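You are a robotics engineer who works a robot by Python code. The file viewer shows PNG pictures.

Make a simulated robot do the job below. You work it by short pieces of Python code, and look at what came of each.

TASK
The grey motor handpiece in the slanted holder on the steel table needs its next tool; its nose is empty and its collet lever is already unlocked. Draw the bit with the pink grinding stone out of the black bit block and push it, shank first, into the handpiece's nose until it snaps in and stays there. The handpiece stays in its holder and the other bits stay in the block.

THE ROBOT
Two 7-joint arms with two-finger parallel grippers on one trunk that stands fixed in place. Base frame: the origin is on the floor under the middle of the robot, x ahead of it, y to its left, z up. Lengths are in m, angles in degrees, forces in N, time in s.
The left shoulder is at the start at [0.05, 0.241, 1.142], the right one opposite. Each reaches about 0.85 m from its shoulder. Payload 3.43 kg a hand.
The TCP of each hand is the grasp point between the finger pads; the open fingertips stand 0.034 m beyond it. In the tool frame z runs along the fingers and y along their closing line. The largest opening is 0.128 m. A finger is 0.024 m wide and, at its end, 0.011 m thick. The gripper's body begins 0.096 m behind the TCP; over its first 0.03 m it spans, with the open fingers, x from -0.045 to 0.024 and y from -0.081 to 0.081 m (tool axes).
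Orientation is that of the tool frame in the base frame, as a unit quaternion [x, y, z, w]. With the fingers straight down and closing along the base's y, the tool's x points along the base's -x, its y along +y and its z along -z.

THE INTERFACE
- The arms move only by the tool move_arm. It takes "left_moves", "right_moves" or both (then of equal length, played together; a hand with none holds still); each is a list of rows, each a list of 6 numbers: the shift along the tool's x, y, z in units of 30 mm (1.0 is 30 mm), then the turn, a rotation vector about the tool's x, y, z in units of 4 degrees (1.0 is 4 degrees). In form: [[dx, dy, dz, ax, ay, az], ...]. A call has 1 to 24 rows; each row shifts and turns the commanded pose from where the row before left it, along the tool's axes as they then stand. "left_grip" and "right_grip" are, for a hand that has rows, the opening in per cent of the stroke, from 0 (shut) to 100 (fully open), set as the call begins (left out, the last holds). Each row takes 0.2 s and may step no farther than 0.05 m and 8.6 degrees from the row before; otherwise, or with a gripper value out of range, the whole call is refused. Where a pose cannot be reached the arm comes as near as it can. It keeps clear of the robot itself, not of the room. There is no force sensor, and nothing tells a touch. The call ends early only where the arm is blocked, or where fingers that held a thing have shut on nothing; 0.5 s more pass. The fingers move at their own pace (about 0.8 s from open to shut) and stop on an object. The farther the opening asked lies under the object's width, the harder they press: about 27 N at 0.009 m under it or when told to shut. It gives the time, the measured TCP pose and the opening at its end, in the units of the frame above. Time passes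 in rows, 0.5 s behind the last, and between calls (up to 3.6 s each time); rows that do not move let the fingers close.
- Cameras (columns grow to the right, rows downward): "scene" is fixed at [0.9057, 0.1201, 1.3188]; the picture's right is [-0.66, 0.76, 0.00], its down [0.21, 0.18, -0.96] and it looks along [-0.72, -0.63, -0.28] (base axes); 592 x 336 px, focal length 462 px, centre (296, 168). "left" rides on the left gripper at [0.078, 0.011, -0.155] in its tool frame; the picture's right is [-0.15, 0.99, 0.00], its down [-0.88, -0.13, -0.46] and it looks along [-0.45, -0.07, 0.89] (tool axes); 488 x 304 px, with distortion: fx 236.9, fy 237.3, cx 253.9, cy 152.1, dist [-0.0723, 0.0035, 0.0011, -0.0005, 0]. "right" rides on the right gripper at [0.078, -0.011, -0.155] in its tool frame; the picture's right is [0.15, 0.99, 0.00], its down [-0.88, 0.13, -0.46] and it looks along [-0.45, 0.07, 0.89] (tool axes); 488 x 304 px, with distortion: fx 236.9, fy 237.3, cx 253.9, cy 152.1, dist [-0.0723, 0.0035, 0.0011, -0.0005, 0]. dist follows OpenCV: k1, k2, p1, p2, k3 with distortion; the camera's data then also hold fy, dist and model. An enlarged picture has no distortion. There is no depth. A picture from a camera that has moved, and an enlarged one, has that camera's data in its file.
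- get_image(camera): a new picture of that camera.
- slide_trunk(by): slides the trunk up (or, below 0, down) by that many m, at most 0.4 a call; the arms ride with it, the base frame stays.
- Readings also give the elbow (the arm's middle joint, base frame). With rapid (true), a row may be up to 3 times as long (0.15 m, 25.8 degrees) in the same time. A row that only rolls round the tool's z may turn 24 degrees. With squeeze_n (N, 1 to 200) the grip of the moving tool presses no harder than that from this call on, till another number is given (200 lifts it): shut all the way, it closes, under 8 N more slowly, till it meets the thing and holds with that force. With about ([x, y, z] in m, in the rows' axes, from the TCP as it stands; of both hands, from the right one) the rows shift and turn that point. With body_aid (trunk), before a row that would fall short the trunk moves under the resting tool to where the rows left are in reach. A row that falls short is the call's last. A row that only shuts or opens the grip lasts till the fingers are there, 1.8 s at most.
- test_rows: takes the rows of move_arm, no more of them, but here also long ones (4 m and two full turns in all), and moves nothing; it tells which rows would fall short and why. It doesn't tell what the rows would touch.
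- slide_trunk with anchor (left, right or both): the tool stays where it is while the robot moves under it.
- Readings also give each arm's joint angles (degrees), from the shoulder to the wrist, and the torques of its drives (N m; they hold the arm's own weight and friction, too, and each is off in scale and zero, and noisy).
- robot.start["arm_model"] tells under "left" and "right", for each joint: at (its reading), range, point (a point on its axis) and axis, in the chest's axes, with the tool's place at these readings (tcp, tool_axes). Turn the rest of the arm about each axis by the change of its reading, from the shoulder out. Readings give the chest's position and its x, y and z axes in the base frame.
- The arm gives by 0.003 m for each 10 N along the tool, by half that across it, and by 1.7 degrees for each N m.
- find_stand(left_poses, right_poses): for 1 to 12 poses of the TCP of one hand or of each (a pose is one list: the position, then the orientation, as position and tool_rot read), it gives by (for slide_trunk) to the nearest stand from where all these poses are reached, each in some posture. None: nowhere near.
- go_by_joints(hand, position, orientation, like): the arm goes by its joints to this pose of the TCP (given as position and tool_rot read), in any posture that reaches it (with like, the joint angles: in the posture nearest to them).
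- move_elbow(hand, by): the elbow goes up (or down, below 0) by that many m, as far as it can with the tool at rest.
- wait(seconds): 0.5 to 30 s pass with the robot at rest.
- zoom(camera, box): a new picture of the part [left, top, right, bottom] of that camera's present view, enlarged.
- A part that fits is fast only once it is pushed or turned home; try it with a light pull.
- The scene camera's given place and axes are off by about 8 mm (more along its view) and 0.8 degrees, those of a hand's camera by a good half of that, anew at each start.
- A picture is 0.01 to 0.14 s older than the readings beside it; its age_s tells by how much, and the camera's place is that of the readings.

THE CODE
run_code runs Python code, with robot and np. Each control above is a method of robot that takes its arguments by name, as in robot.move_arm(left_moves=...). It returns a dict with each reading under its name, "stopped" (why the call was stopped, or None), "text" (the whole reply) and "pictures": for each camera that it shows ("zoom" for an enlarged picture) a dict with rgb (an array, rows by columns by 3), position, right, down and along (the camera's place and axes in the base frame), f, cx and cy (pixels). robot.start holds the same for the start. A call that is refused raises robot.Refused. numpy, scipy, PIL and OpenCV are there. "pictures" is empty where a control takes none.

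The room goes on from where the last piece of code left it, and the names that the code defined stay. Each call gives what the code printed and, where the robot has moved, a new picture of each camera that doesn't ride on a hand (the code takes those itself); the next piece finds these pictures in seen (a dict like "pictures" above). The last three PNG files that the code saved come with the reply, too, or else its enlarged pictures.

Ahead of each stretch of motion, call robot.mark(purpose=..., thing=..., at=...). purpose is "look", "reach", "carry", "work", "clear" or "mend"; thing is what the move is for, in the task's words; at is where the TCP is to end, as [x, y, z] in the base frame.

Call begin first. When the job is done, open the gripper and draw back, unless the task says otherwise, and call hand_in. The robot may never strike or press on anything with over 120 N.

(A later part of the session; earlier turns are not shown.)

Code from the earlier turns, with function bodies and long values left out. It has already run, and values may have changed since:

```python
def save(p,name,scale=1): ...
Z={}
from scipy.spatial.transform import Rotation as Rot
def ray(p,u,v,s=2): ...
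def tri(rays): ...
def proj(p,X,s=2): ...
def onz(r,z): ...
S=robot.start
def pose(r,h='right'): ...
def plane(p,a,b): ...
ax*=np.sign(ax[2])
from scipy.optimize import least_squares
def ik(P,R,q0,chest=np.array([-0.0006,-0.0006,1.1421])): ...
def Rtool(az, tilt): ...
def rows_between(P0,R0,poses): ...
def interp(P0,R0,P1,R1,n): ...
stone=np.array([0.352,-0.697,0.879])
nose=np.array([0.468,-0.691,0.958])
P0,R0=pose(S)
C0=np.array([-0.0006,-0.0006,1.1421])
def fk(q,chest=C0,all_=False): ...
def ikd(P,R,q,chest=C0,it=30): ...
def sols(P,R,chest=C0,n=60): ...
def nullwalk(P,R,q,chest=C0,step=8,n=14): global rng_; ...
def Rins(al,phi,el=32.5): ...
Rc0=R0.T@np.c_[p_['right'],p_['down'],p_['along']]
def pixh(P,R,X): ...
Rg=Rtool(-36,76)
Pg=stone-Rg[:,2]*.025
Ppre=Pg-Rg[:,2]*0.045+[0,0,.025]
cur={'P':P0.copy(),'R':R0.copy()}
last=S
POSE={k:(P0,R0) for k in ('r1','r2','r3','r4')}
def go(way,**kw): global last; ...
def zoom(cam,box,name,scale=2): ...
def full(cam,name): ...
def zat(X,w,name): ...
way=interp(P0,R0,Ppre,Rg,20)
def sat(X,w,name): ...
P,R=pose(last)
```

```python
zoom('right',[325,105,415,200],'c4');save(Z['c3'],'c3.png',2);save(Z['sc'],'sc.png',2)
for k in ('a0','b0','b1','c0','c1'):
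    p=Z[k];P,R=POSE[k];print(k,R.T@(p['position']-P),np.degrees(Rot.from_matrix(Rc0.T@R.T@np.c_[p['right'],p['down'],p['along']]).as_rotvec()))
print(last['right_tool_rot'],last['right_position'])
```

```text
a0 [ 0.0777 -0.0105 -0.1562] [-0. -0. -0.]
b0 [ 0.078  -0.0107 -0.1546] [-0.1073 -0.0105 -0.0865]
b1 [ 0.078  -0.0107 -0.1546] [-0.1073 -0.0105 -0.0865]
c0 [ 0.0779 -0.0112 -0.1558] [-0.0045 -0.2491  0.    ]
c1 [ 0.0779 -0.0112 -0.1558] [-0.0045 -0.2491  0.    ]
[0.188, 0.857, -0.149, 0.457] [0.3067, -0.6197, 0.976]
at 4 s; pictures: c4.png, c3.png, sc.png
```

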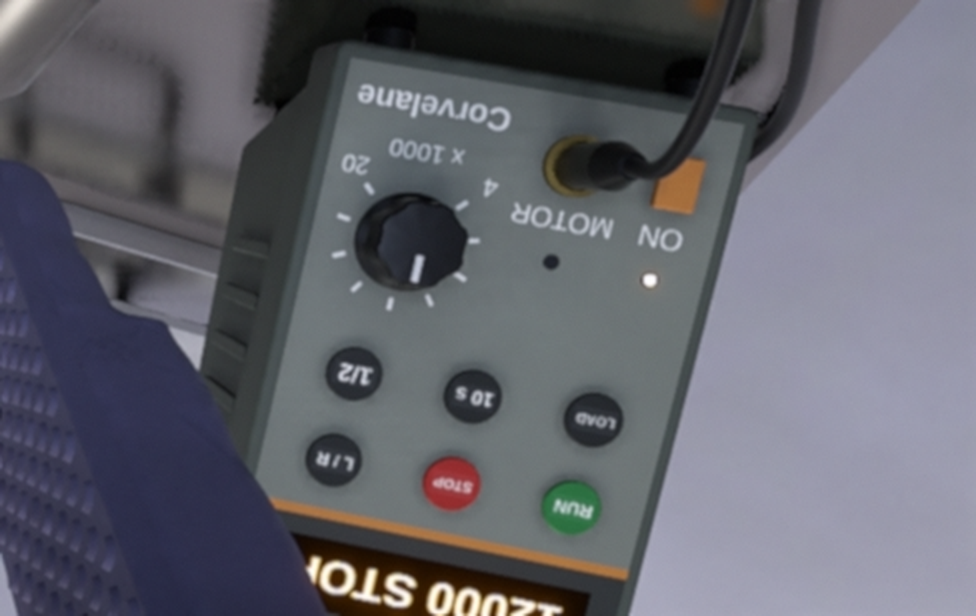

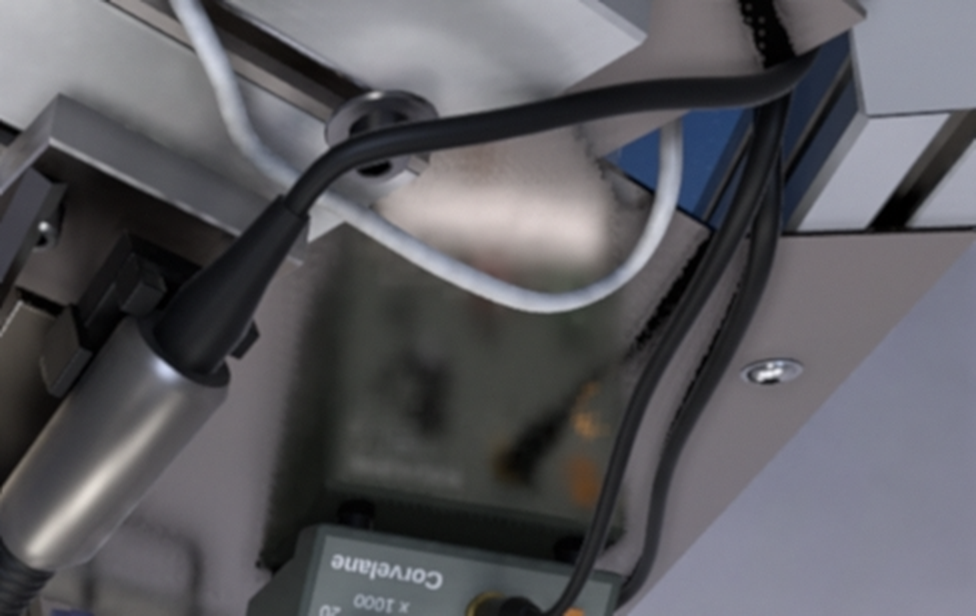

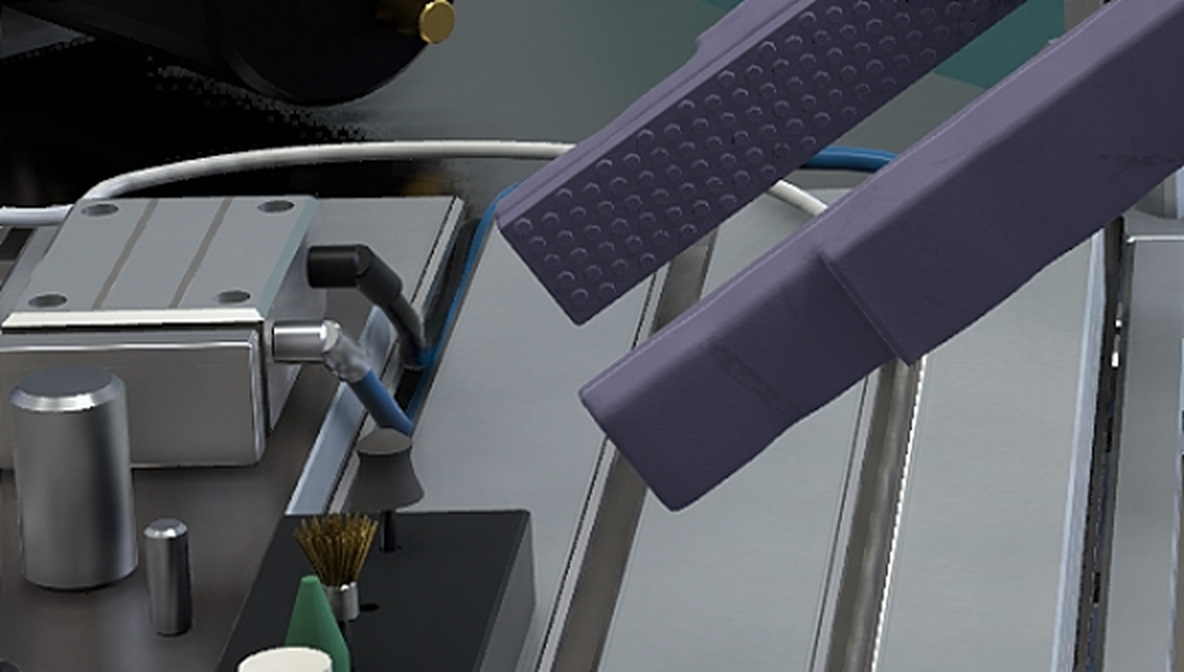

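```python
def RC(p):
    M=np.c_[p['right'],p['down'],p['along']];u,_,v=np.linalg.svd(M);return u@v
Rn=np.diag([-1.,1,-1]);Rcn=Rn.T@RC(Z['a0']);tcn=np.array([.078,-.011,-.155])
def toolc(p):
    R=RC(p)@Rcn.T;return p['position']-R@tcn,R
for k,w in (('a0',(P0,R0)),('b0',way[7]),('c0',way[14])):
    P,R=toolc(Z[k]);print(k,(P-w[0])*1000,np.degrees(Rot.from_matrix(R@w[1].T).as_rotvec()),'| vs read',(P-POSE[k][0])*1000)
print(fk(last['right_joint angles'],np.array(last['chest position']))[0],toolc(Z['c0'])[0])
OBS={ 'pink':[('s2',1054,345),('r1',595,422),('b1',458,368),('c1',464,375)],
'white':[('s2',1083,301),('r1',517,328),('b1',297,231),('c1',276,268)],
'green':[('s2',1108,213),('r1',420,234),('b1',101,116),('c1',57,216)],
'pinkhole':[('b1',516,260),('c1',509,181)],
'greenhole':[('b1',181,16),('c1',110,13)],
'blockA':[('r1',638,505),('b1',560,412),('c1',584,287)],
'blockB':[('r1',770,397),('b1',716,170),('c1',713,24)],
'pin':[('s2',962,158),('r1',152,103)],
'hex':[('s8',599,536),('r2',923,180),('b3',807,137)],
'screw':[('r2',875,473),('b3',724,481),('c3',772,371)],
'bolt':[('s1',1000,613),('r2',667,123),('b3',433,163),('c3',375,170)],
'plateC':[('r2',504,46),('b3',217,91),('c3',59,94)],
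'frameA':[('r2',879,251),('b3',736,234),('c3',865,116)],
'stop':[('b4',481,473),('c4',452,484)],'run':[('b4',585,497),('c4',571,507)],'lr':[('b4',374,447),('c4',334,459)],
'led':[('b4',626,289),('c4',650,280)],'led2':[('b4',546,270),('c4',551,262)],
'nose':[('s2',393,161),('b2',399,487)],
'clampA':[('b2',463,314),('c2',459,349),('s2',778,170)],
'clampB':[('b2',404,399),('c2',420,399),('s2',652,102)],
'farhole':[('b2',127,582),('c2',260,233)],
'bootend':[('s1',990,533),('b3',376,166),('c3',291,207)],
}
# finger tip corners: (image, sx, sy, width, u, v)
FO=[('r4',1,-1,.128,186,108),('r4',-1,-1,.128,185,207),('r4',1,1,.128,762,187),('r4',-1,1,.128,733,276),
('c2',1,-1,.0641,208,217),('c2',-1,-1,.0641,200,352),('c2',1,1,.0641,617,275),('c2',-1,1,.0641,588,402),
('s4',-1,-1,.128,396,542),('s4',1,-1,.128,466,528),('s4',-1,1,.128,748,622),
('sb',-1,-1,.128,374,226),('sb',1,-1,.128,492,276),('sb',-1,1,.128,750,522),
('sc',-1,-1,.0641,501,229),('sc',1,-1,.0641,580,327),('sc',-1,1,.0641,578,392)]
def view_of(im): return {'r':'a','s4':'a'}.get(im,None) or ('a' if im[0]=='r' else (im[1] if im[0]=='s' else im[0]))
def bundle(OBS,FO,verbose=True):
    views=sorted({view_of(o[0]) for v in OBS.values() for o in v if o[0][0]!='s'}|{view_of(f[0]) for f in FO});names=list(OBS)
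    X0=[tri([ray(Z[i],u,v) for i,u,v in OBS[n]])[0] for n in names]
    T0={v:toolc(Z[v+'0']) for v in views};nv=len(views)
    def unpack(x):
        cal=dict(tc=tcn+x[0:3],Rc=Rot.from_rotvec(x[3:6]).as_matrix()@Rcn,ts=Z['s1']['position']+x[6:9],Rs=Rot.from_rotvec(x[9:12]).as_matrix()@RC(Z['s1']),fo=x[12:15])
        cal['T']={v:(T0[v][0]+x[15+6*i:18+6*i],Rot.from_rotvec(x[18+6*i:21+6*i]).as_matrix()@T0[v][1]) for i,v in enumerate(views)}
        cal['X']={n:X0[i]+x[15+6*nv+3*i:18+6*nv+3*i] for i,n in enumerate(names)};return cal
    def res(x):
        c=unpack(x);r=[]
        for n in names:
            for i,u,v in OBS[n]: r+=list((cproj(i,c['X'][n],c)-[u,v])/1.5)
        for i,sx,sy,w,u,v in FO:
            P,R=c['T'][view_of(i)];f=c['fo'];r+=list((cproj(i,P+R@np.array([sx*(.012+f[0]),sy*(w/2+f[1]),.034+f[2]]),c)-[u,v])/2)
        pr=np.r_[x[0:3]/.004,x[3:6]/.008,x[6:9]/.008,x[9:12]/.012,x[12:15]/.0007,(x[15:15+6*nv].reshape(-1,6)/([.0002]*3+[.0007]*3)).ravel()]
        return np.r_[r,pr]
    s=least_squares(res,np.zeros(15+6*nv+3*len(names)),x_scale=1e-3,loss='soft_l1',f_scale=2);c=unpack(s.x)
    sd=np.sqrt(np.diag(np.linalg.inv(s.jac.T@s.jac)))
    if verbose:
        print('hand',s.x[:3]*1000,np.degrees(s.x[3:6]),'sd',sd[:3]*1000,'\nscene',s.x[6:9]*1000,np.degrees(s.x[9:12]),'fo',s.x[12:15]*1000)
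        k=0
        for j,n in enumerate(names):
            m=2*len(OBS[n]);print(n,c['X'][n],(sd[15+6*nv+3*j:18+6*nv+3*j]*1000).round(1),(s.fun[k:k+m]*1.5).round(1));k+=m
        print((s.fun[k:k+2*len(FO)]*2).round(1))
    return c
def ccam(im,c=None):
    c=c or CAL
    if im[0]=='s': return c['ts'],c['Rs']
    v=view_of(im);P,R=c['T'][v] if v in c['T'] else toolc(Z[im]);return P+R@c['tc'],R@c['Rc']
def cproj(im,X,c=None):
    t,R=ccam(im,c);p=Z[im];d=(np.asarray(X)-t)@R
    return 2*(np.array([p['cx'],p['cy']])+p['f']*d[...,:2]/d[...,2:])
def cray(im,u,v):
    t,R=ccam(im);p=Z[im];d=R@np.array([(u/2-p['cx'])/p['f'],(v/2-p['cy'])/p['f'],1]);return t,d/np.linalg.norm(d)
CAL=bundle(OBS,FO)
```

```text
a0 [-0.   0.5  1. ] [-0.      0.1146  0.    ] | vs read [-0.   0.5  1. ]
b0 [-0.1063  0.6408  0.3027] [-0.0212  0.1142 -0.0819] | vs read [ 0.2141  0.23   -0.4235]
c0 [-0.6368  0.043   0.058 ] [-0.1423  0.1444 -0.0763] | vs read [-0.9236 -0.5149  0.3839]
[ 0.3057 -0.6205  0.9768] [ 0.3058 -0.6202  0.9764]
hand [ 3.5535  1.6087 -1.3864] [-0.0656 -0.1128  0.2376] sd [0.7431 0.524  0.916 ] 
scene [ 9.89    4.3373 -2.0619] [ 0.011  -0.0073  0.1902] fo [-0.1366  1.0303 -0.2158]
pink [ 0.3527 -0.7016  0.8833] [0.6 0.5 0.5] [ 0.2 -0.2  0.1  0.7 -1.6 -0.4  1.4 -0.1]
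white [ 0.3314 -0.7231  0.8779] [0.6 0.6 0.5] [ 0.2  0.9  0.5  0.6 -1.1 -1.   0.3  1.1]
green [ 0.3102 -0.7444  0.8819] [0.6 0.6 0.5] [ 0.1  0.2  0.1  0.2 -0.7 -0.3  0.5  0.2]
pinkhole [ 0.3537 -0.7027  0.8504] [0.9 0.7 0.7] [ 0.3  0.1 -0.3 -0. ]
greenhole [ 0.3112 -0.746   0.8496] [0.8 0.9 0.7] [ 1.1  0.4 -1.1 -0. ]
blockA [ 0.3841 -0.705   0.8504] [0.9 0.7 0.7] [-0.9  0.6  0.4 -0.9  0.1  0.4]
blockB [ 0.35   -0.6703  0.8294] [0.9 0.6 0.7] [ 0.2  0.7  0.1 -0.5 -0.2  0.2]
pin [ 0.2898 -0.8193  0.8658] [0.7 0.9 0.7] [ 0.2  0.1 -0.2  0.2]
hex [ 0.3852 -0.4538  0.7972] [1.2 0.8 1. ] [ 0.7  0.4 -0.8 -1.1  0.   1.1]
screw [ 0.5303 -0.4503  0.8001] [1.7 1.1 1.3] [ 0.2 -0.7  0.8  1.  -0.6 -0.4]
bolt [ 0.3665 -0.5617  0.8391] [0.9 0.6 0.7] [ 0.7  0.1 -1.1 -0.6  3.3  2.1 -1.5 -0.7]
plateC [ 0.3486 -0.6264  0.8291] [1.  0.6 0.9] [ 0.7 -0.1 -0.7  0.3  0.1 -0.1]
frameA [ 0.4199 -0.4669  0.7957] [1.4 0.8 1.2] [-0.2 -1.4  1.5  1.6 -0.7 -0.5]
stop [ 0.7141 -0.5245  0.9495] [3.1 1.1 1.4] [-0.4  0.   0.3  0. ]
run [ 0.7259 -0.4869  0.9493] [3.2 1.2 1.4] [-0.4  0.   0.4  0. ]
lr [ 0.7029 -0.5628  0.9489] [3.  1.1 1.4] [ 0.2  0.  -0.2 -0. ]
led [ 0.7123 -0.475   0.8705] [3.3 1.3 1.7] [-0.2  0.   0.1  0. ]
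led2 [ 0.7037 -0.5055  0.8702] [3.2 1.2 1.7] [-0.  0.  0.  0.]
nose [ 0.4745 -0.6904  0.9578] [0.6 0.6 0.6] [-0.2 -0.3  0.4 -0.5]
clampA [ 0.4256 -0.6643  0.9479] [0.6 0.5 0.5] [-0.8 -0.5 -0.   2.7  0.2  1.3]
clampB [ 0.4384 -0.6771  0.9598] [0.6 0.5 0.5] [-1.1 -1.5  1.6  2.1 -0.3  0.3]
farhole [ 0.7383 -0.9303  0.8461] [4.4 3.3 2.5] [-0.3 -0.1  0.5  0. ]
bootend [ 0.3582 -0.5756  0.852 ] [0.9 0.5 0.6] [-3.  -1.6  5.6 -1.  -0.4 -0.7]
[ 0.2  0.5  2.  -0.6 -1.9 -0.6 -0.7  0.5  0.1  0.4 -1.3  0.1  1.3 -1.9
  0.5  0.3  2.  -0.4  0.6 -1.5  0.6  0.6  0.9  2.  -0.9 -0.7 -1.6  0.9
 -0.6 -1.2  0.3 -1.6  0.7 -1.2]
at 4 s; pictures: none, as the robot has not moved
```

```python
def closest_on_line(r,A,u):
    o,d=r;w=A-o;b=u@d;t=(b*(w@d)-(w@u))/(1-b*b);n=np.cross(u,d);n/=np.linalg.norm(n);return t,(o-A)@n
pk=CAL['X']['pink'];up=np.array([0,0,1.])
for n,uv in [('base L',(456,232)),('base R',(531,254)),('sh L',(437,320)),('sh R',(513,342)),('shank L',(492,205)),('shank R',(513,210)),('hole',(509,181))]:
    print(n,np.array(closest_on_line(cray('c1',*uv),pk,up))*1000)
for n,uv in [('w base L',(247,146)),('w base R',(355,186))]:
    print(n,np.array(closest_on_line(cray('c1',*uv),CAL['X']['white'],up))*1000)
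d=CAL['X']['nose']-CAL['X']['bootend'];d/=np.linalg.norm(d);print(d,np.degrees(np.arcsin(d[2])),np.degrees(np.arctan2(d[1],d[0])))
print(onz(cray('b1',516,260),.851),onz(cray('c1',509,181),.851))
```

```text
base L [-21.4374  -6.2548]
base R [-21.8003   5.5323]
sh L [-6.9988 -5.9996]
sh R [-7.25    5.8719]
shank L [-27.506   -1.9175]
shank R [-27.8043   1.3521]
hole [-32.1277  -0.238 ]
w base L [-16.205   -8.0457]
w base R [-16.4508   8.0116]
[ 0.5976 -0.5897  0.5433] 32.907035707641334 -44.61680404709776
[ 0.3533 -0.7024  0.851 ] [ 0.3528 -0.702   0.851 ]
at 4 s; pictures: none, as the robot has not moved
```

```python
stone=np.array([0.3528,-0.7018,0.875]);Rg=Rtool(-36,76);Pg=stone-Rg[:,2]*.024
Pp2=Pg-Rg[:,2]*.028+[0,0,.008]
robot.mark(purpose='reach',thing='bit with the pink grinding stone',at=Pg.round(4).tolist())
Pm=Pg-Rg[:,2]*.045+[0,0,.028]
w=interp(cur['P'],cur['R'],Pm,Rg,5)+interp(Pm,Rg,Pp2,Rg,2)
print(robot.test_rows(right_moves=rows_between(cur['P'],cur['R'],w+[(Pg,Rg)]))['text'])
go(w,right_grip=13.3)
full('right','d0');P,R=toolc(Z['d0']);print('cam-derived err',(P-cur['P'])*1000,np.degrees(Rot.from_matrix(R@cur['R'].T).as_rotvec()))
zoom('scene',[150,170,330,290],'sd');zat((stone+P+R[:,2]*.034)/2,130,'d1')
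```

```text
every row is in reach
stopped None t 6.0 P [ 0.3116 -0.6729  0.8962] err mm [-0.3807 -0.7569  0.6201] deg [ 0.0987 -0.1096 -0.1134] w 0.0171
 q [123.9, 49.5, 131.5, 115.5, 150.4, 88.0, 16.4] tau [4.55, -8.35, -1.65, -0.25, 0.27, 1.26, -0.05] chest [-0.0005, -0.0004, 1.1416]
cam-derived err [-2.0519  0.4907  1.5095] [ 0.0871 -0.0567  0.0393]
at 6 s; pictures: scene, d0.png, sd.png, d1.png
```

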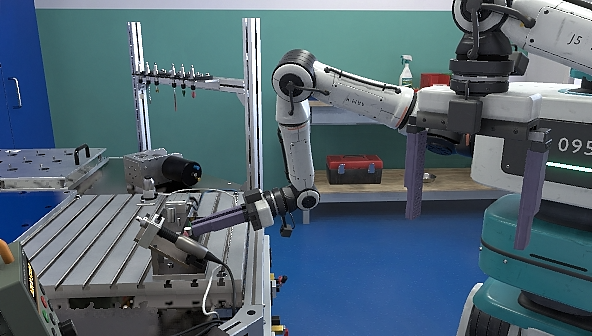

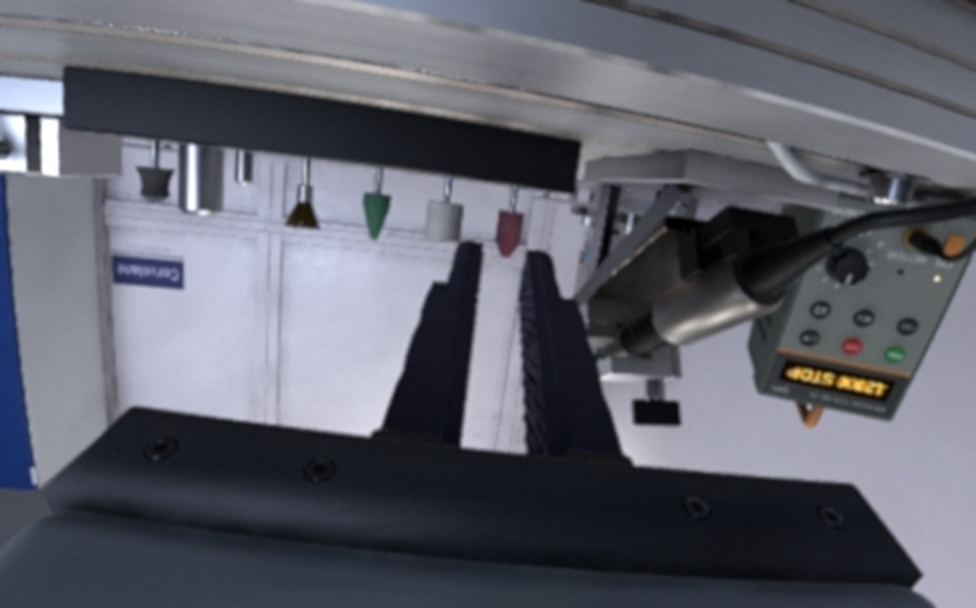

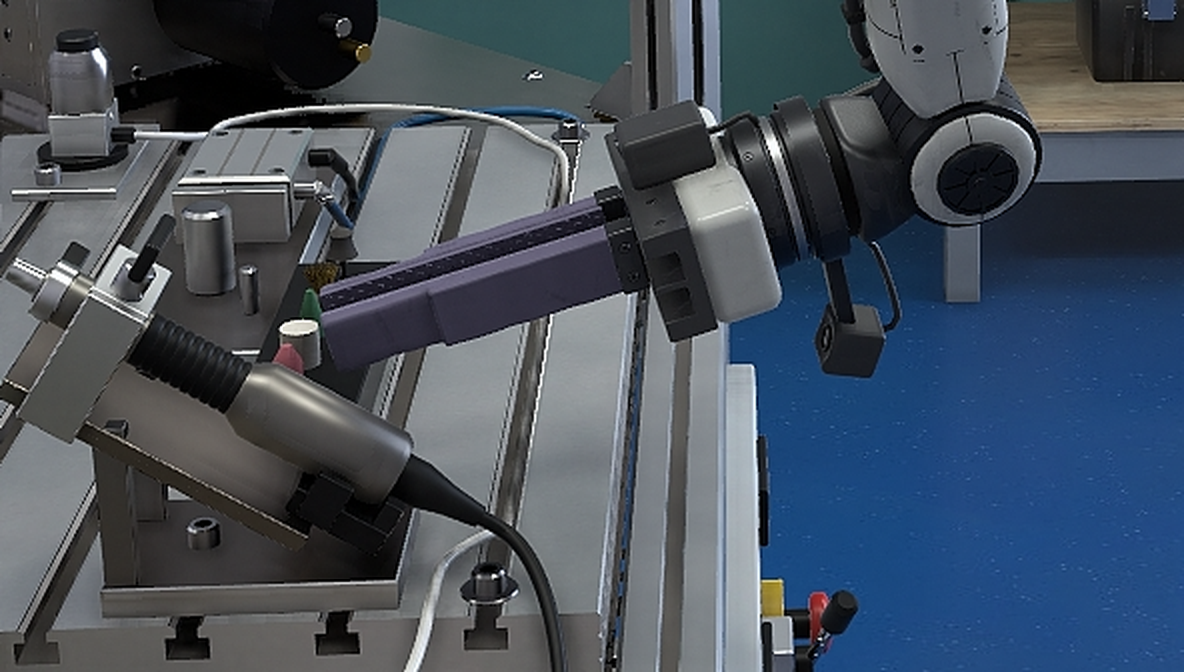

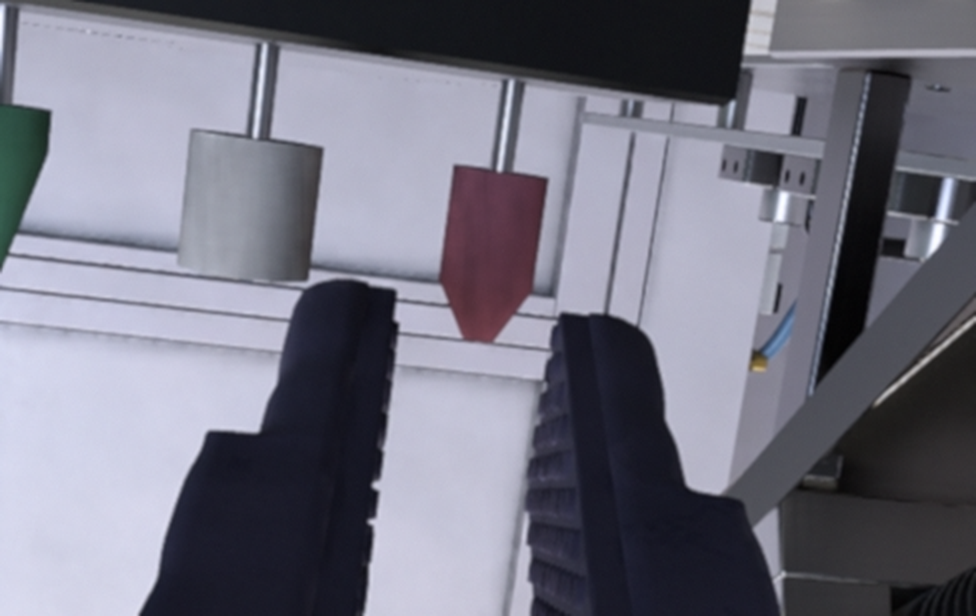

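```python
print('FK err',(fk(last['right_joint angles'],C0)[0]-cur['P'])*1000)
print(cproj('d1',CAL['X']['pink']),cproj('d1',CAL['X']['white']))
for i in range(2):
    p=robot.get_image(camera='right');print(p['pictures']['right']['position'],p.get('right_position'))
print(Z['d0']['position'],Z['d1']['position'])
zoom('right',[385,105,475,200],'d4');zoom('right',[60,60,240,140],'d6');sat(stone+[-.01,.01,.02],90,'sd2')
```

```text
FK err [-0.8152 -1.0773  1.9109]
[474.6724 328.5328] [241.1539 257.9382]
[ 0.1665 -0.5811  0.8589] None
[ 0.1665 -0.5811  0.8589] None
[ 0.1665 -0.5811  0.8589] [ 0.1665 -0.5811  0.8589]
at 6 s; pictures: d4.png, d6.png, sd2.png
```

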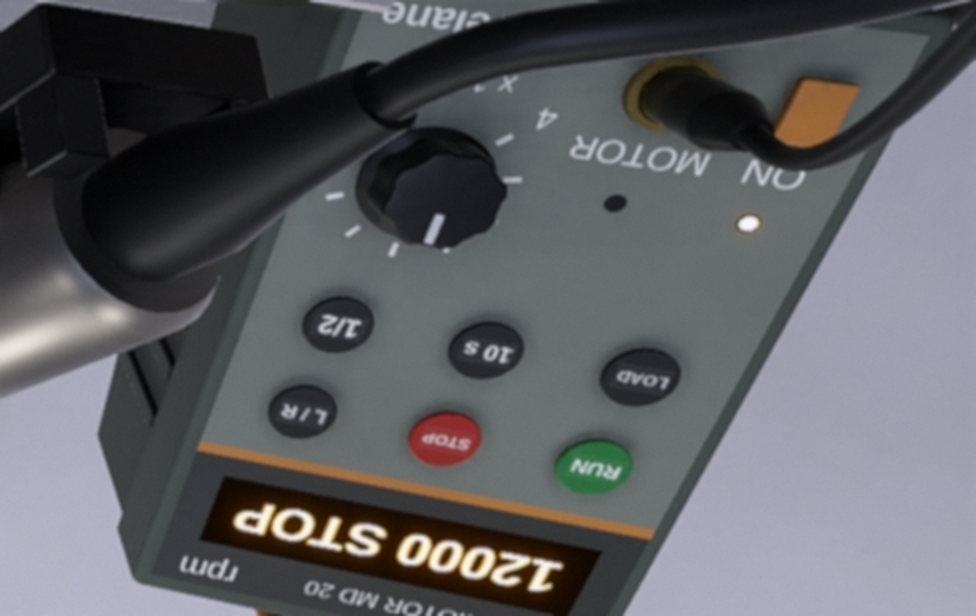

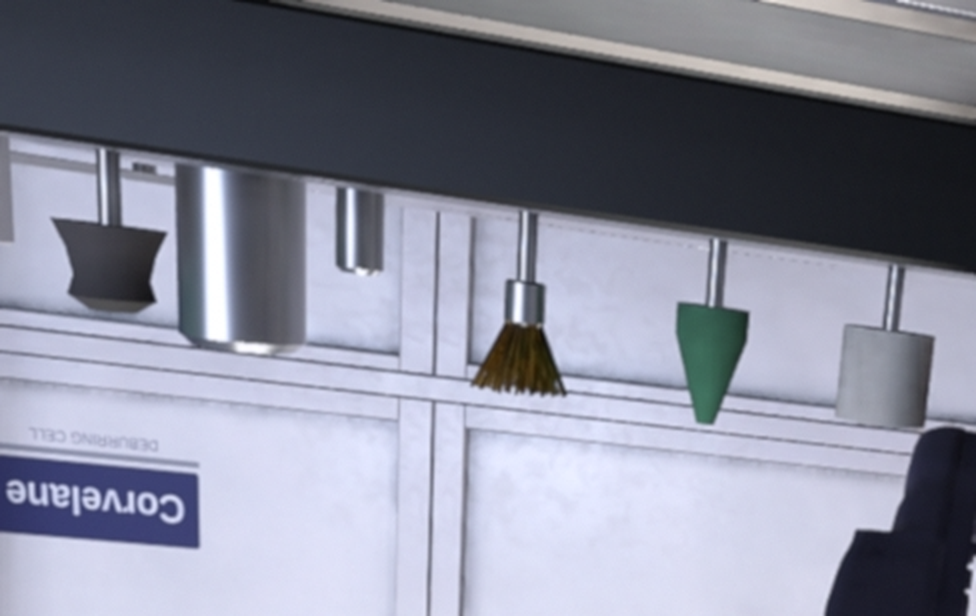

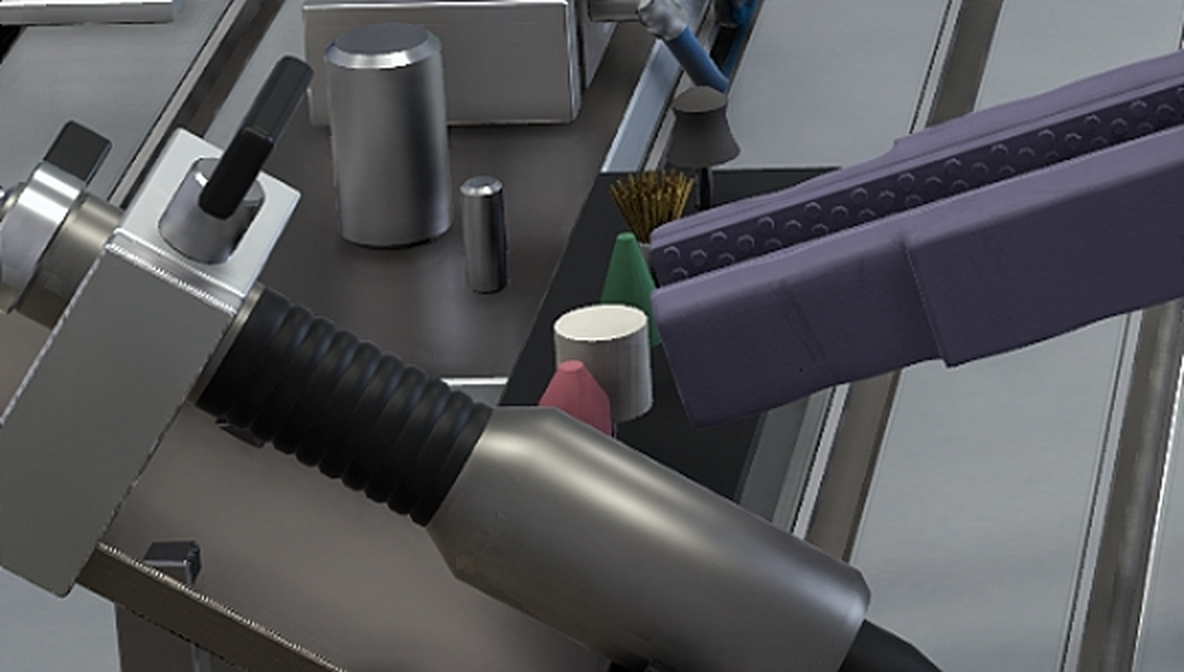

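```python
CMD={'a':(P0,R0),'b':way[7],'c':way[14],'d':(cur['P'],cur['R'])}
def prior(v):
    L=[CMD[v],POSE[v+'0'],toolc(Z[v+'0'])];w=np.array([.4,.4,.2])
    return sum(a*l[0] for a,l in zip(w,L)),Rot.from_matrix([l[1] for l in L]).mean(w).as_matrix()
def bundle(OBS,FO,verbose=True):
    views=sorted({view_of(o[0]) for v in OBS.values() for o in v if o[0][0]!='s'}|{view_of(f[0]) for f in FO});names=list(OBS)
    X0=[tri([ray(Z[i],u,v) for i,u,v in OBS[n]])[0] for n in names]
    T0={v:prior(v) for v in views};nv=len(views)
    def unpack(x):
        cal=dict(tc=tcn+x[0:3],Rc=Rot.from_rotvec(x[3:6]).as_matrix()@Rcn,ts=Z['s1']['position']+x[6:9],Rs=Rot.from_rotvec(x[9:12]).as_matrix()@RC(Z['s1']),fo=x[12:15])
        cal['T']={v:(T0[v][0]+x[15+6*i:18+6*i],Rot.from_rotvec(x[18+6*i:21+6*i]).as_matrix()@T0[v][1]) for i,v in enumerate(views)}
        cal['X']={n:X0[i]+x[15+6*nv+3*i:18+6*nv+3*i] for i,n in enumerate(names)};return cal
    def res(x):
        c=unpack(x);r=[]
        for n in names:
            for i,u,v in OBS[n]: r+=list((cproj(i,c['X'][n],c)-[u,v])/1.5)
        for i,sx,sy,w,u,v in FO:
            P,R=c['T'][view_of(i)];f=c['fo'];r+=list((cproj(i,P+R@np.array([sx*(.012+f[0]),sy*(w/2+f[1]),.034+f[2]]),c)-[u,v])/2)
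        pr=np.r_[x[0:3]/.004,x[3:6]/.008,x[6:9]/.008,x[9:12]/.012,x[12:15]/.0007,(x[15:15+6*nv].reshape(-1,6)/([.0004]*3+[.0012]*3)).ravel()]
        return np.r_[r,pr]
    s=least_squares(res,np.zeros(15+6*nv+3*len(names)),x_scale=1e-3,loss='soft_l1',f_scale=2);c=unpack(s.x)
    sd=np.sqrt(np.diag(np.linalg.inv(s.jac.T@s.jac)))
    if verbose:
        print('hand',s.x[:3]*1000,np.degrees(s.x[3:6]),'sd',sd[:3]*1000,'\nscene',s.x[6:9]*1000,np.degrees(s.x[9:12]),'fo',s.x[12:15]*1000)
        k=0
        for j,n in enumerate(names):
            m=2*len(OBS[n]);print(n,c['X'][n],(sd[15+6*nv+3*j:18+6*nv+3*j]*1000).round(1),(s.fun[k:k+m]*1.5).round(1));k+=m
        print((s.fun[k:k+2*len(FO)]*2).round(1))
        for v in views: print(v,'vs cmd',(c['T'][v][0]-CMD[v][0])*1000,np.degrees(Rot.from_matrix(c['T'][v][1]@CMD[v][1].T).as_rotvec()))
    return c
for n,o in [('pink',('d1',477,340)),('white',('d1',243,272)),('green',('d6',705,422)),('pin',('d6',360,274)),('stop',('d4',445,439)),('run',('d4',594,466)),('lr',('d4',303,411)),('led',('d4',748,224)),('led2',('d4',615,203))]: OBS[n].append(o)
OBS['bootend']=[('s1',990,533),('b3',376,166),('c3',291,207),('d4',384,97)]
FO+=[('d1',1,-1,.0171,396,290),('d1',1,1,.0171,559,313),('sd2',-1,-1,.0171,650,249),('sd2',-1,1,.0171,651,291)]
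CAL=bundle(OBS,FO)
P,R=CAL['T']['d']
for n in ('pink','white'): print(n,R.T@(CAL['X'][n]-P)*1000)
def intool(im,u,v,x=None,y=None,z=None):
    o,d=cray(im,u,v);vv=view_of(im);P,R=CAL['T'][vv] if vv in CAL['T'] else toolc(Z[vv+'0']);o=R.T@(o-P);d=R.T@d
    i,val=[(i,a) for i,a in enumerate((x,y,z)) if a is not None][0];return (o+d*(val-o[i])/d[i])*1000
print(intool('d1',283,350,x=.010),intool('d1',262,430,x=.010),intool('d1',396,290,x=.012),intool('d1',399,328,x=.009),intool('d1',559,313,x=.012))
```

```text
hand [2.5942 1.9629 0.1604] [-0.0046 -0.0167  0.2296] sd [0.6918 0.4701 0.8595] 
scene [ 5.9599  0.7426 -3.8855] [0.0419 0.0041 0.2637] fo [-0.2528  0.7381 -0.0631]
pink [ 0.353  -0.7009  0.8836] [0.6 0.5 0.4] [-0.   0.2  0.   0.5 -2.  -0.3  0.7 -0.6  0.7  0.5]
white [ 0.3319 -0.7221  0.8784] [0.6 0.5 0.4] [ 0.7  0.5  0.9  0.6 -1.  -0.2  0.1  1.3 -0.2 -0.6]
green [ 0.3109 -0.7434  0.8822] [0.6 0.5 0.4] [ 0.1  0.5  0.4  0.3 -0.7  0.4  0.  -0.7  0.2  0.8]
pinkhole [ 0.3539 -0.7018  0.851 ] [0.8 0.7 0.7] [ 0.2  0.1 -0.2 -0. ]
greenhole [ 0.3116 -0.7446  0.8505] [0.8 0.8 0.7] [ 1.2  0.4 -1.3 -0.1]
blockA [ 0.3842 -0.7042  0.8509] [0.8 0.7 0.7] [-0.6  0.6  0.3 -0.8  0.   0.3]
blockB [ 0.3503 -0.6698  0.8301] [0.8 0.6 0.7] [ 0.5  0.6 -0.3 -0.4 -0.1  0.1]
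pin [ 0.2905 -0.818   0.8662] [0.6 0.7 0.5] [ 0.4 -0.3 -0.6 -0.4  0.8 -0.6]
hex [ 0.3851 -0.4546  0.7982] [1.1 0.8 0.8] [ 0.2  0.2 -0.2 -0.9  0.   0.7]
screw [ 0.5298 -0.451   0.8004] [1.6 1.  1.2] [ 0.3 -0.3  0.5  0.3 -0.4 -0.2]
bolt [ 0.3665 -0.5618  0.8397] [0.8 0.6 0.6] [ 0.4  0.  -1.  -0.8  3.   1.6 -1.2 -0.6]
plateC [ 0.3489 -0.6262  0.8298] [0.9 0.6 0.8] [ 0.8 -0.1 -1.1  0.3  0.3 -0.1]
frameA [ 0.4199 -0.4677  0.7963] [1.3 0.8 1.1] [-0.1 -1.   0.9  1.1 -0.4 -0.4]
stop [ 0.7158 -0.5248  0.9482] [2.  1.1 1.2] [-0.3  0.4 -0.2 -0.6  0.4  0.3]
run [ 0.7278 -0.487   0.9479] [2.1 1.2 1.2] [-0.1  0.3  0.2 -0.7 -0.1  0.3]
lr [ 0.7037 -0.5629  0.9478] [2.  1.  1.2] [ 0.7  0.1 -0.2 -0.4 -0.4  0.1]
led [ 0.7135 -0.4753  0.8693] [2.1 1.2 1.2] [-0.2  0.2 -0.1 -0.3  0.2  0.2]
led2 [ 0.7049 -0.5057  0.869 ] [2.1 1.1 1.2] [ 0.3  0.2  0.2 -0.4 -0.3  0.1]
nose [ 0.4741 -0.6897  0.9577] [0.6 0.6 0.6] [-0.2 -0.3  0.3 -0.4]
clampA [ 0.4254 -0.6637  0.9479] [0.5 0.5 0.5] [-0.6 -0.5 -0.5  3.4  0.3  1.5]
clampB [ 0.4382 -0.6765  0.9597] [0.5 0.5 0.5] [-0.9 -1.4  1.   2.8 -0.2  0.6]
farhole [ 0.7369 -0.9285  0.8459] [4.6 3.4 2.6] [-0.2 -0.   0.2  0. ]
bootend [ 0.3583 -0.5751  0.8528] [0.8 0.5 0.5] [-1.9 -1.6  6.9 -1.2  2.3 -0.1 -1.2 -0.4]
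[-1.2  0.3  0.6 -0.9 -1.3 -0.3 -0.   0.8 -0.2  0.5 -1.7  0.   0.6 -1.7
 -0.1  0.3  2.  -0.2  0.3 -1.1  0.7  1.2  1.5  1.1 -0.8 -1.5 -1.1 -0.7
 -0.6 -0.1 -0.2 -0.9  0.5 -0.3  1.8  0.3  0.6 -0.6 -0.6 -0.3 -0.7 -0.6]
a vs cmd [ 0.4201 -0.1019  0.1343] [0.0042 0.0276 0.0559]
b vs cmd [-1.1324  0.5651  0.2296] [ 0.1441  0.052  -0.1254]
c vs cmd [-0.0277  0.4061  0.0302] [-0.2266  0.1296  0.0435]
d vs cmd [-0.3    -0.4498  0.5986] [ 0.0701 -0.1233 -0.0227]
pink [ 0.1305  1.4218 51.6035]
white [  6.2063 -28.2139  48.3838]
[ 10.     -20.3318  16.1693] [ 10.     -20.2266  -4.0175] [12.     -9.4882 33.277 ] [ 9.     -8.6128 29.4382] [12.      9.1476 33.0142]
at 6 s; pictures: none, as the robot has not moved
```

```python
Pg=cur['P']+Rg@np.array([.0083,.0018,.0297]);Pm=cur['P']+Rg@np.array([.004,.0018,.008])
robot.mark(purpose='reach',thing='bit with the pink grinding stone',at=Pg.round(4).tolist())
go([(Pm,Rg)]+interp(Pm,Rg,Pg,Rg,3))
full('right','e0');CMD['e']=(cur['P'],cur['R']);sat(stone+[-.01,.01,.02],90,'se');zoom('right',[195,75,315,150],'e1')
```

```text
stopped None t 7.2 P [ 0.3346 -0.6863  0.8795] err mm [-0.1284  0.1453 -0.8414] deg [ 0.0316 -0.0879 -0.0275] w 0.0171
 q [128.6, 55.8, 135.7, 109.4, 148.2, 79.9, 9.8] tau [4.26, -10.56, -0.73, -0.89, 0.02, 1.38, 0.08] chest [-0.0006, -0.0007, 1.1423]
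at 7 s; pictures: scene, e0.png, se.png, e1.png
```

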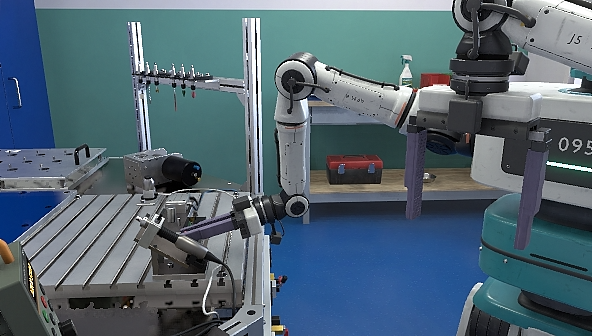

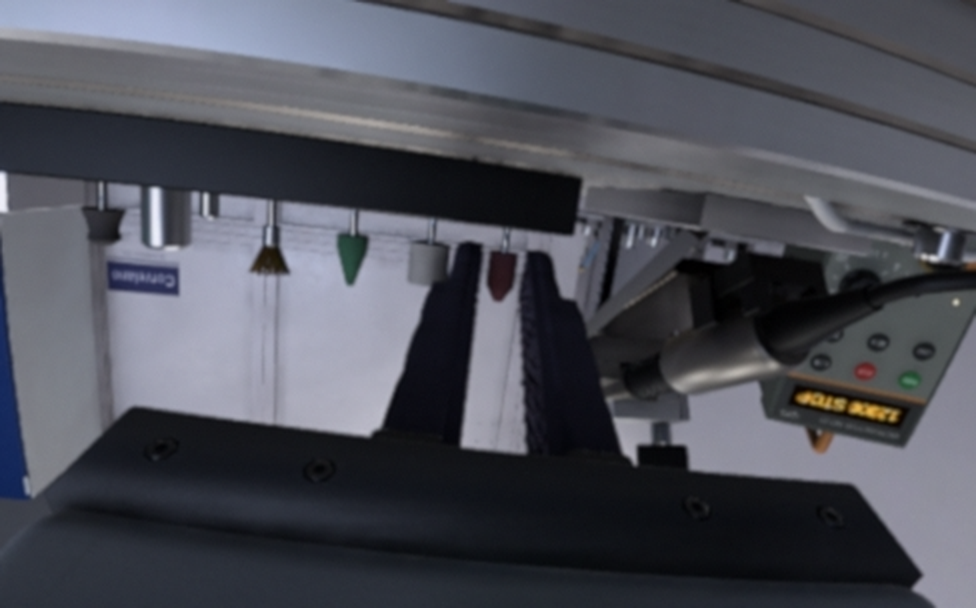

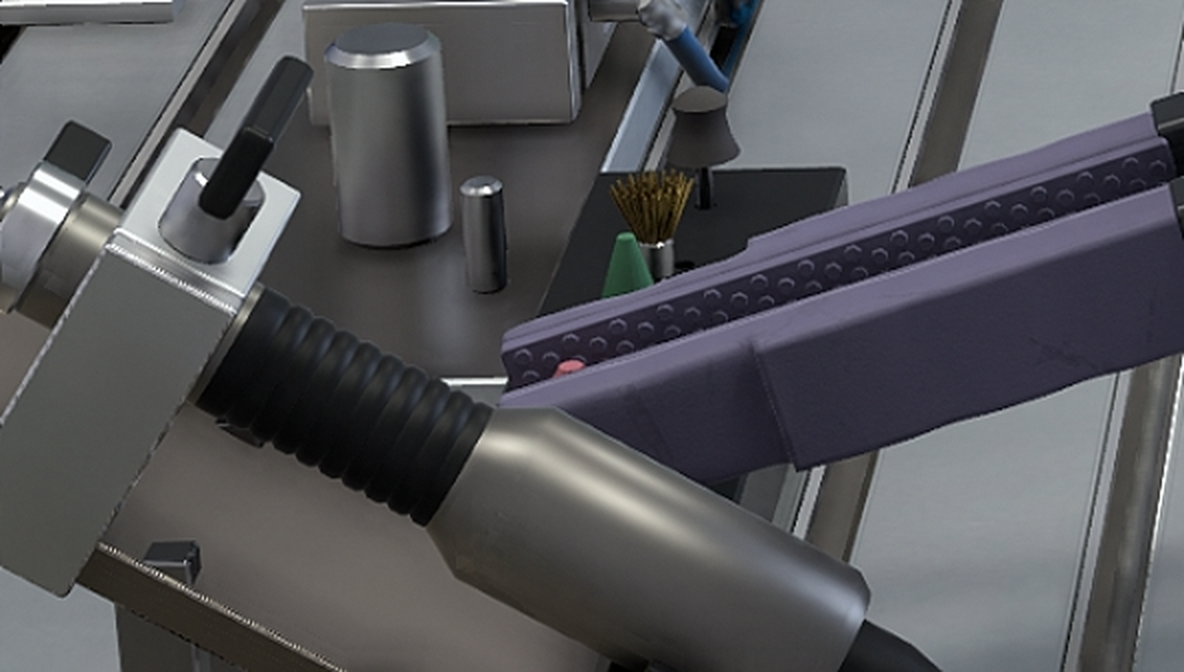

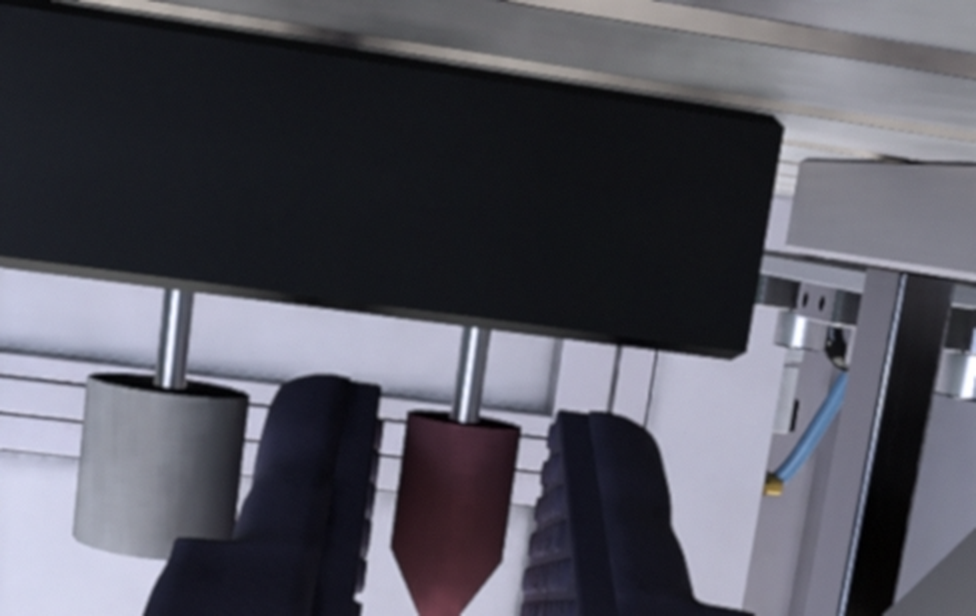

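```python
print(intool('e1',464,421,z=.027))
robot.mark(purpose='reach',thing='bit with the pink grinding stone',at=Pg.round(4).tolist())
go([(Pg,Rg)],right_grip=0)
full('right','f0');CMD['f']=(cur['P'],cur['R']);sat(stone+[-.01,.01,.02],90,'sf');zoom('right',[195,85,315,160],'f1')
```

```text
[11.7783 -0.601  27.    ]
stopped None t 8.0 P [ 0.3344 -0.6862  0.8795] err mm [-0.3284  0.2453 -0.8414] deg [-0.009  -0.1489 -0.2085] w 0.0106
 q [128.6, 55.8, 135.7, 109.4, 148.2, 80.0, 9.8] tau [4.81, -11.09, -0.89, -0.82, 0.1, 1.49, -0.02] chest [-0.0006, -0.0006, 1.1422]
at 8 s; pictures: scene, f0.png, sf.png, f1.png
```

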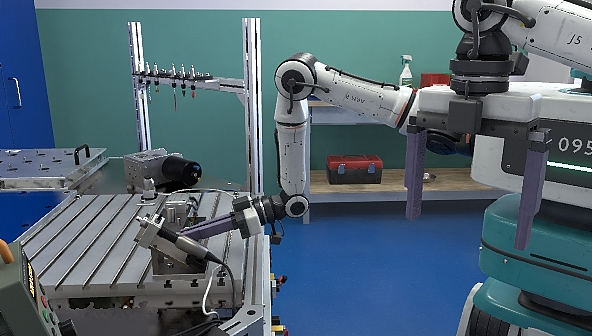

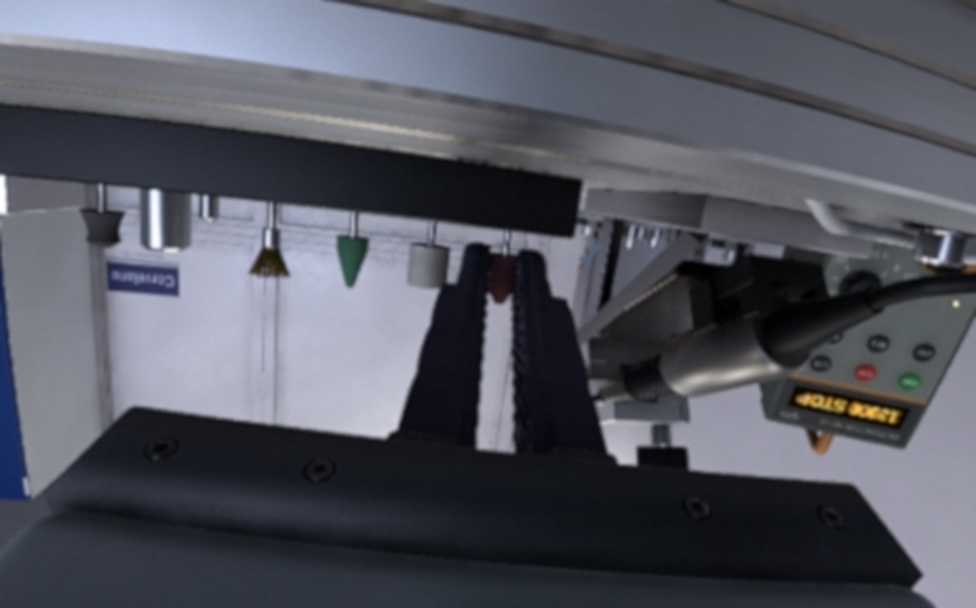

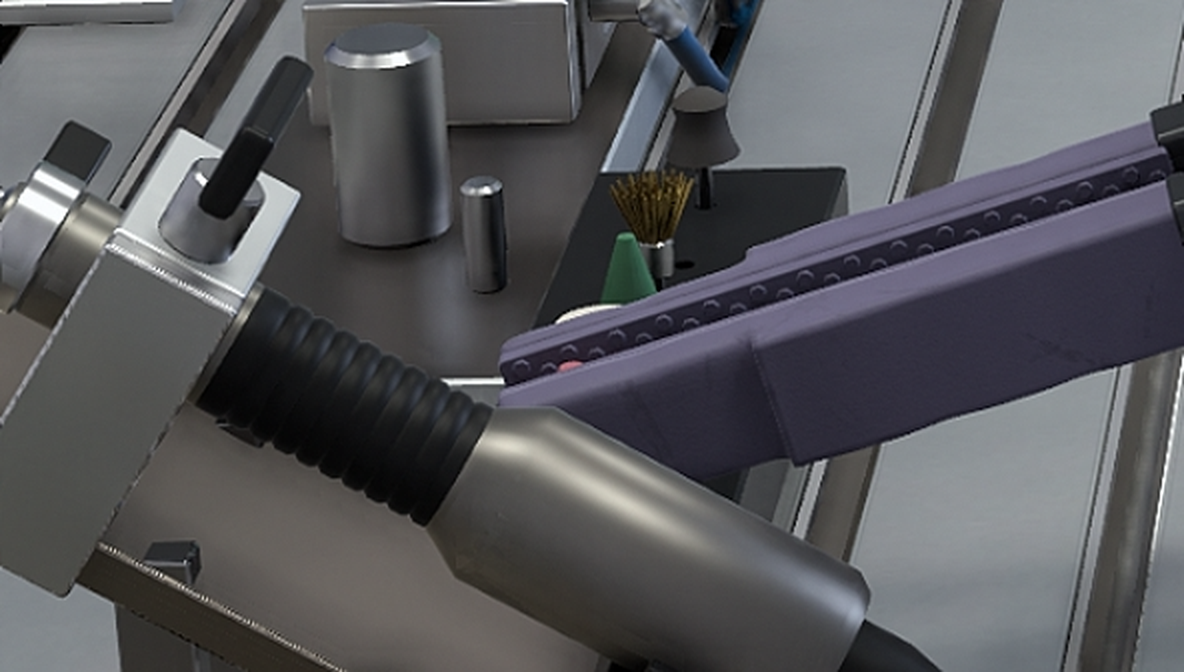

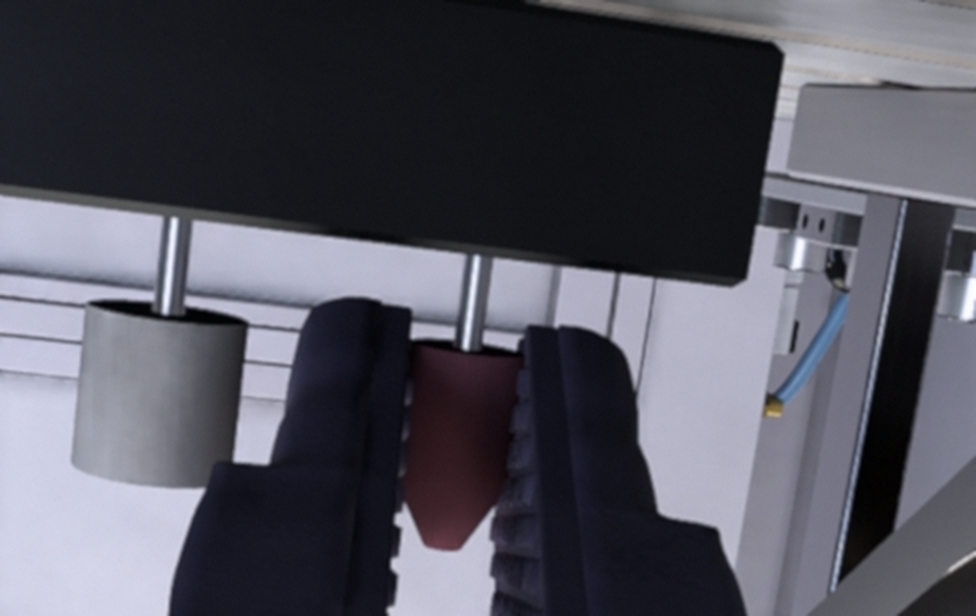

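```python
Pl=Pg+[0,0,.055]
robot.mark(purpose='work',thing='draw the bit with the pink grinding stone out of the black bit block',at=Pl.round(4).tolist())
go([(Pg+[0,0,h],Rg) for h in (.004,.01,.017,.026,.04,.055)])
full('right','g0');CMD['g']=(cur['P'],cur['R']);sat(stone+[0,0,.045],90,'sg');zoom('right',[185,65,335,158],'g1')
```

```text
stopped None t 9.6 P [ 0.3319 -0.686   0.9371] err mm [-2.8284  0.4453  1.7586] deg [ 0.0316 -0.0879 -0.0275] w 0.0106
 q [136.1, 46.1, 125.4, 115.8, 147.8, 79.1, 16.4] tau [4.55, -10.68, -1.02, -1.6, 0.29, 1.55, -0.04] chest [-0.0006, -0.0007, 1.1422]
at 10 s; pictures: scene, g0.png, sg.png, g1.png
```

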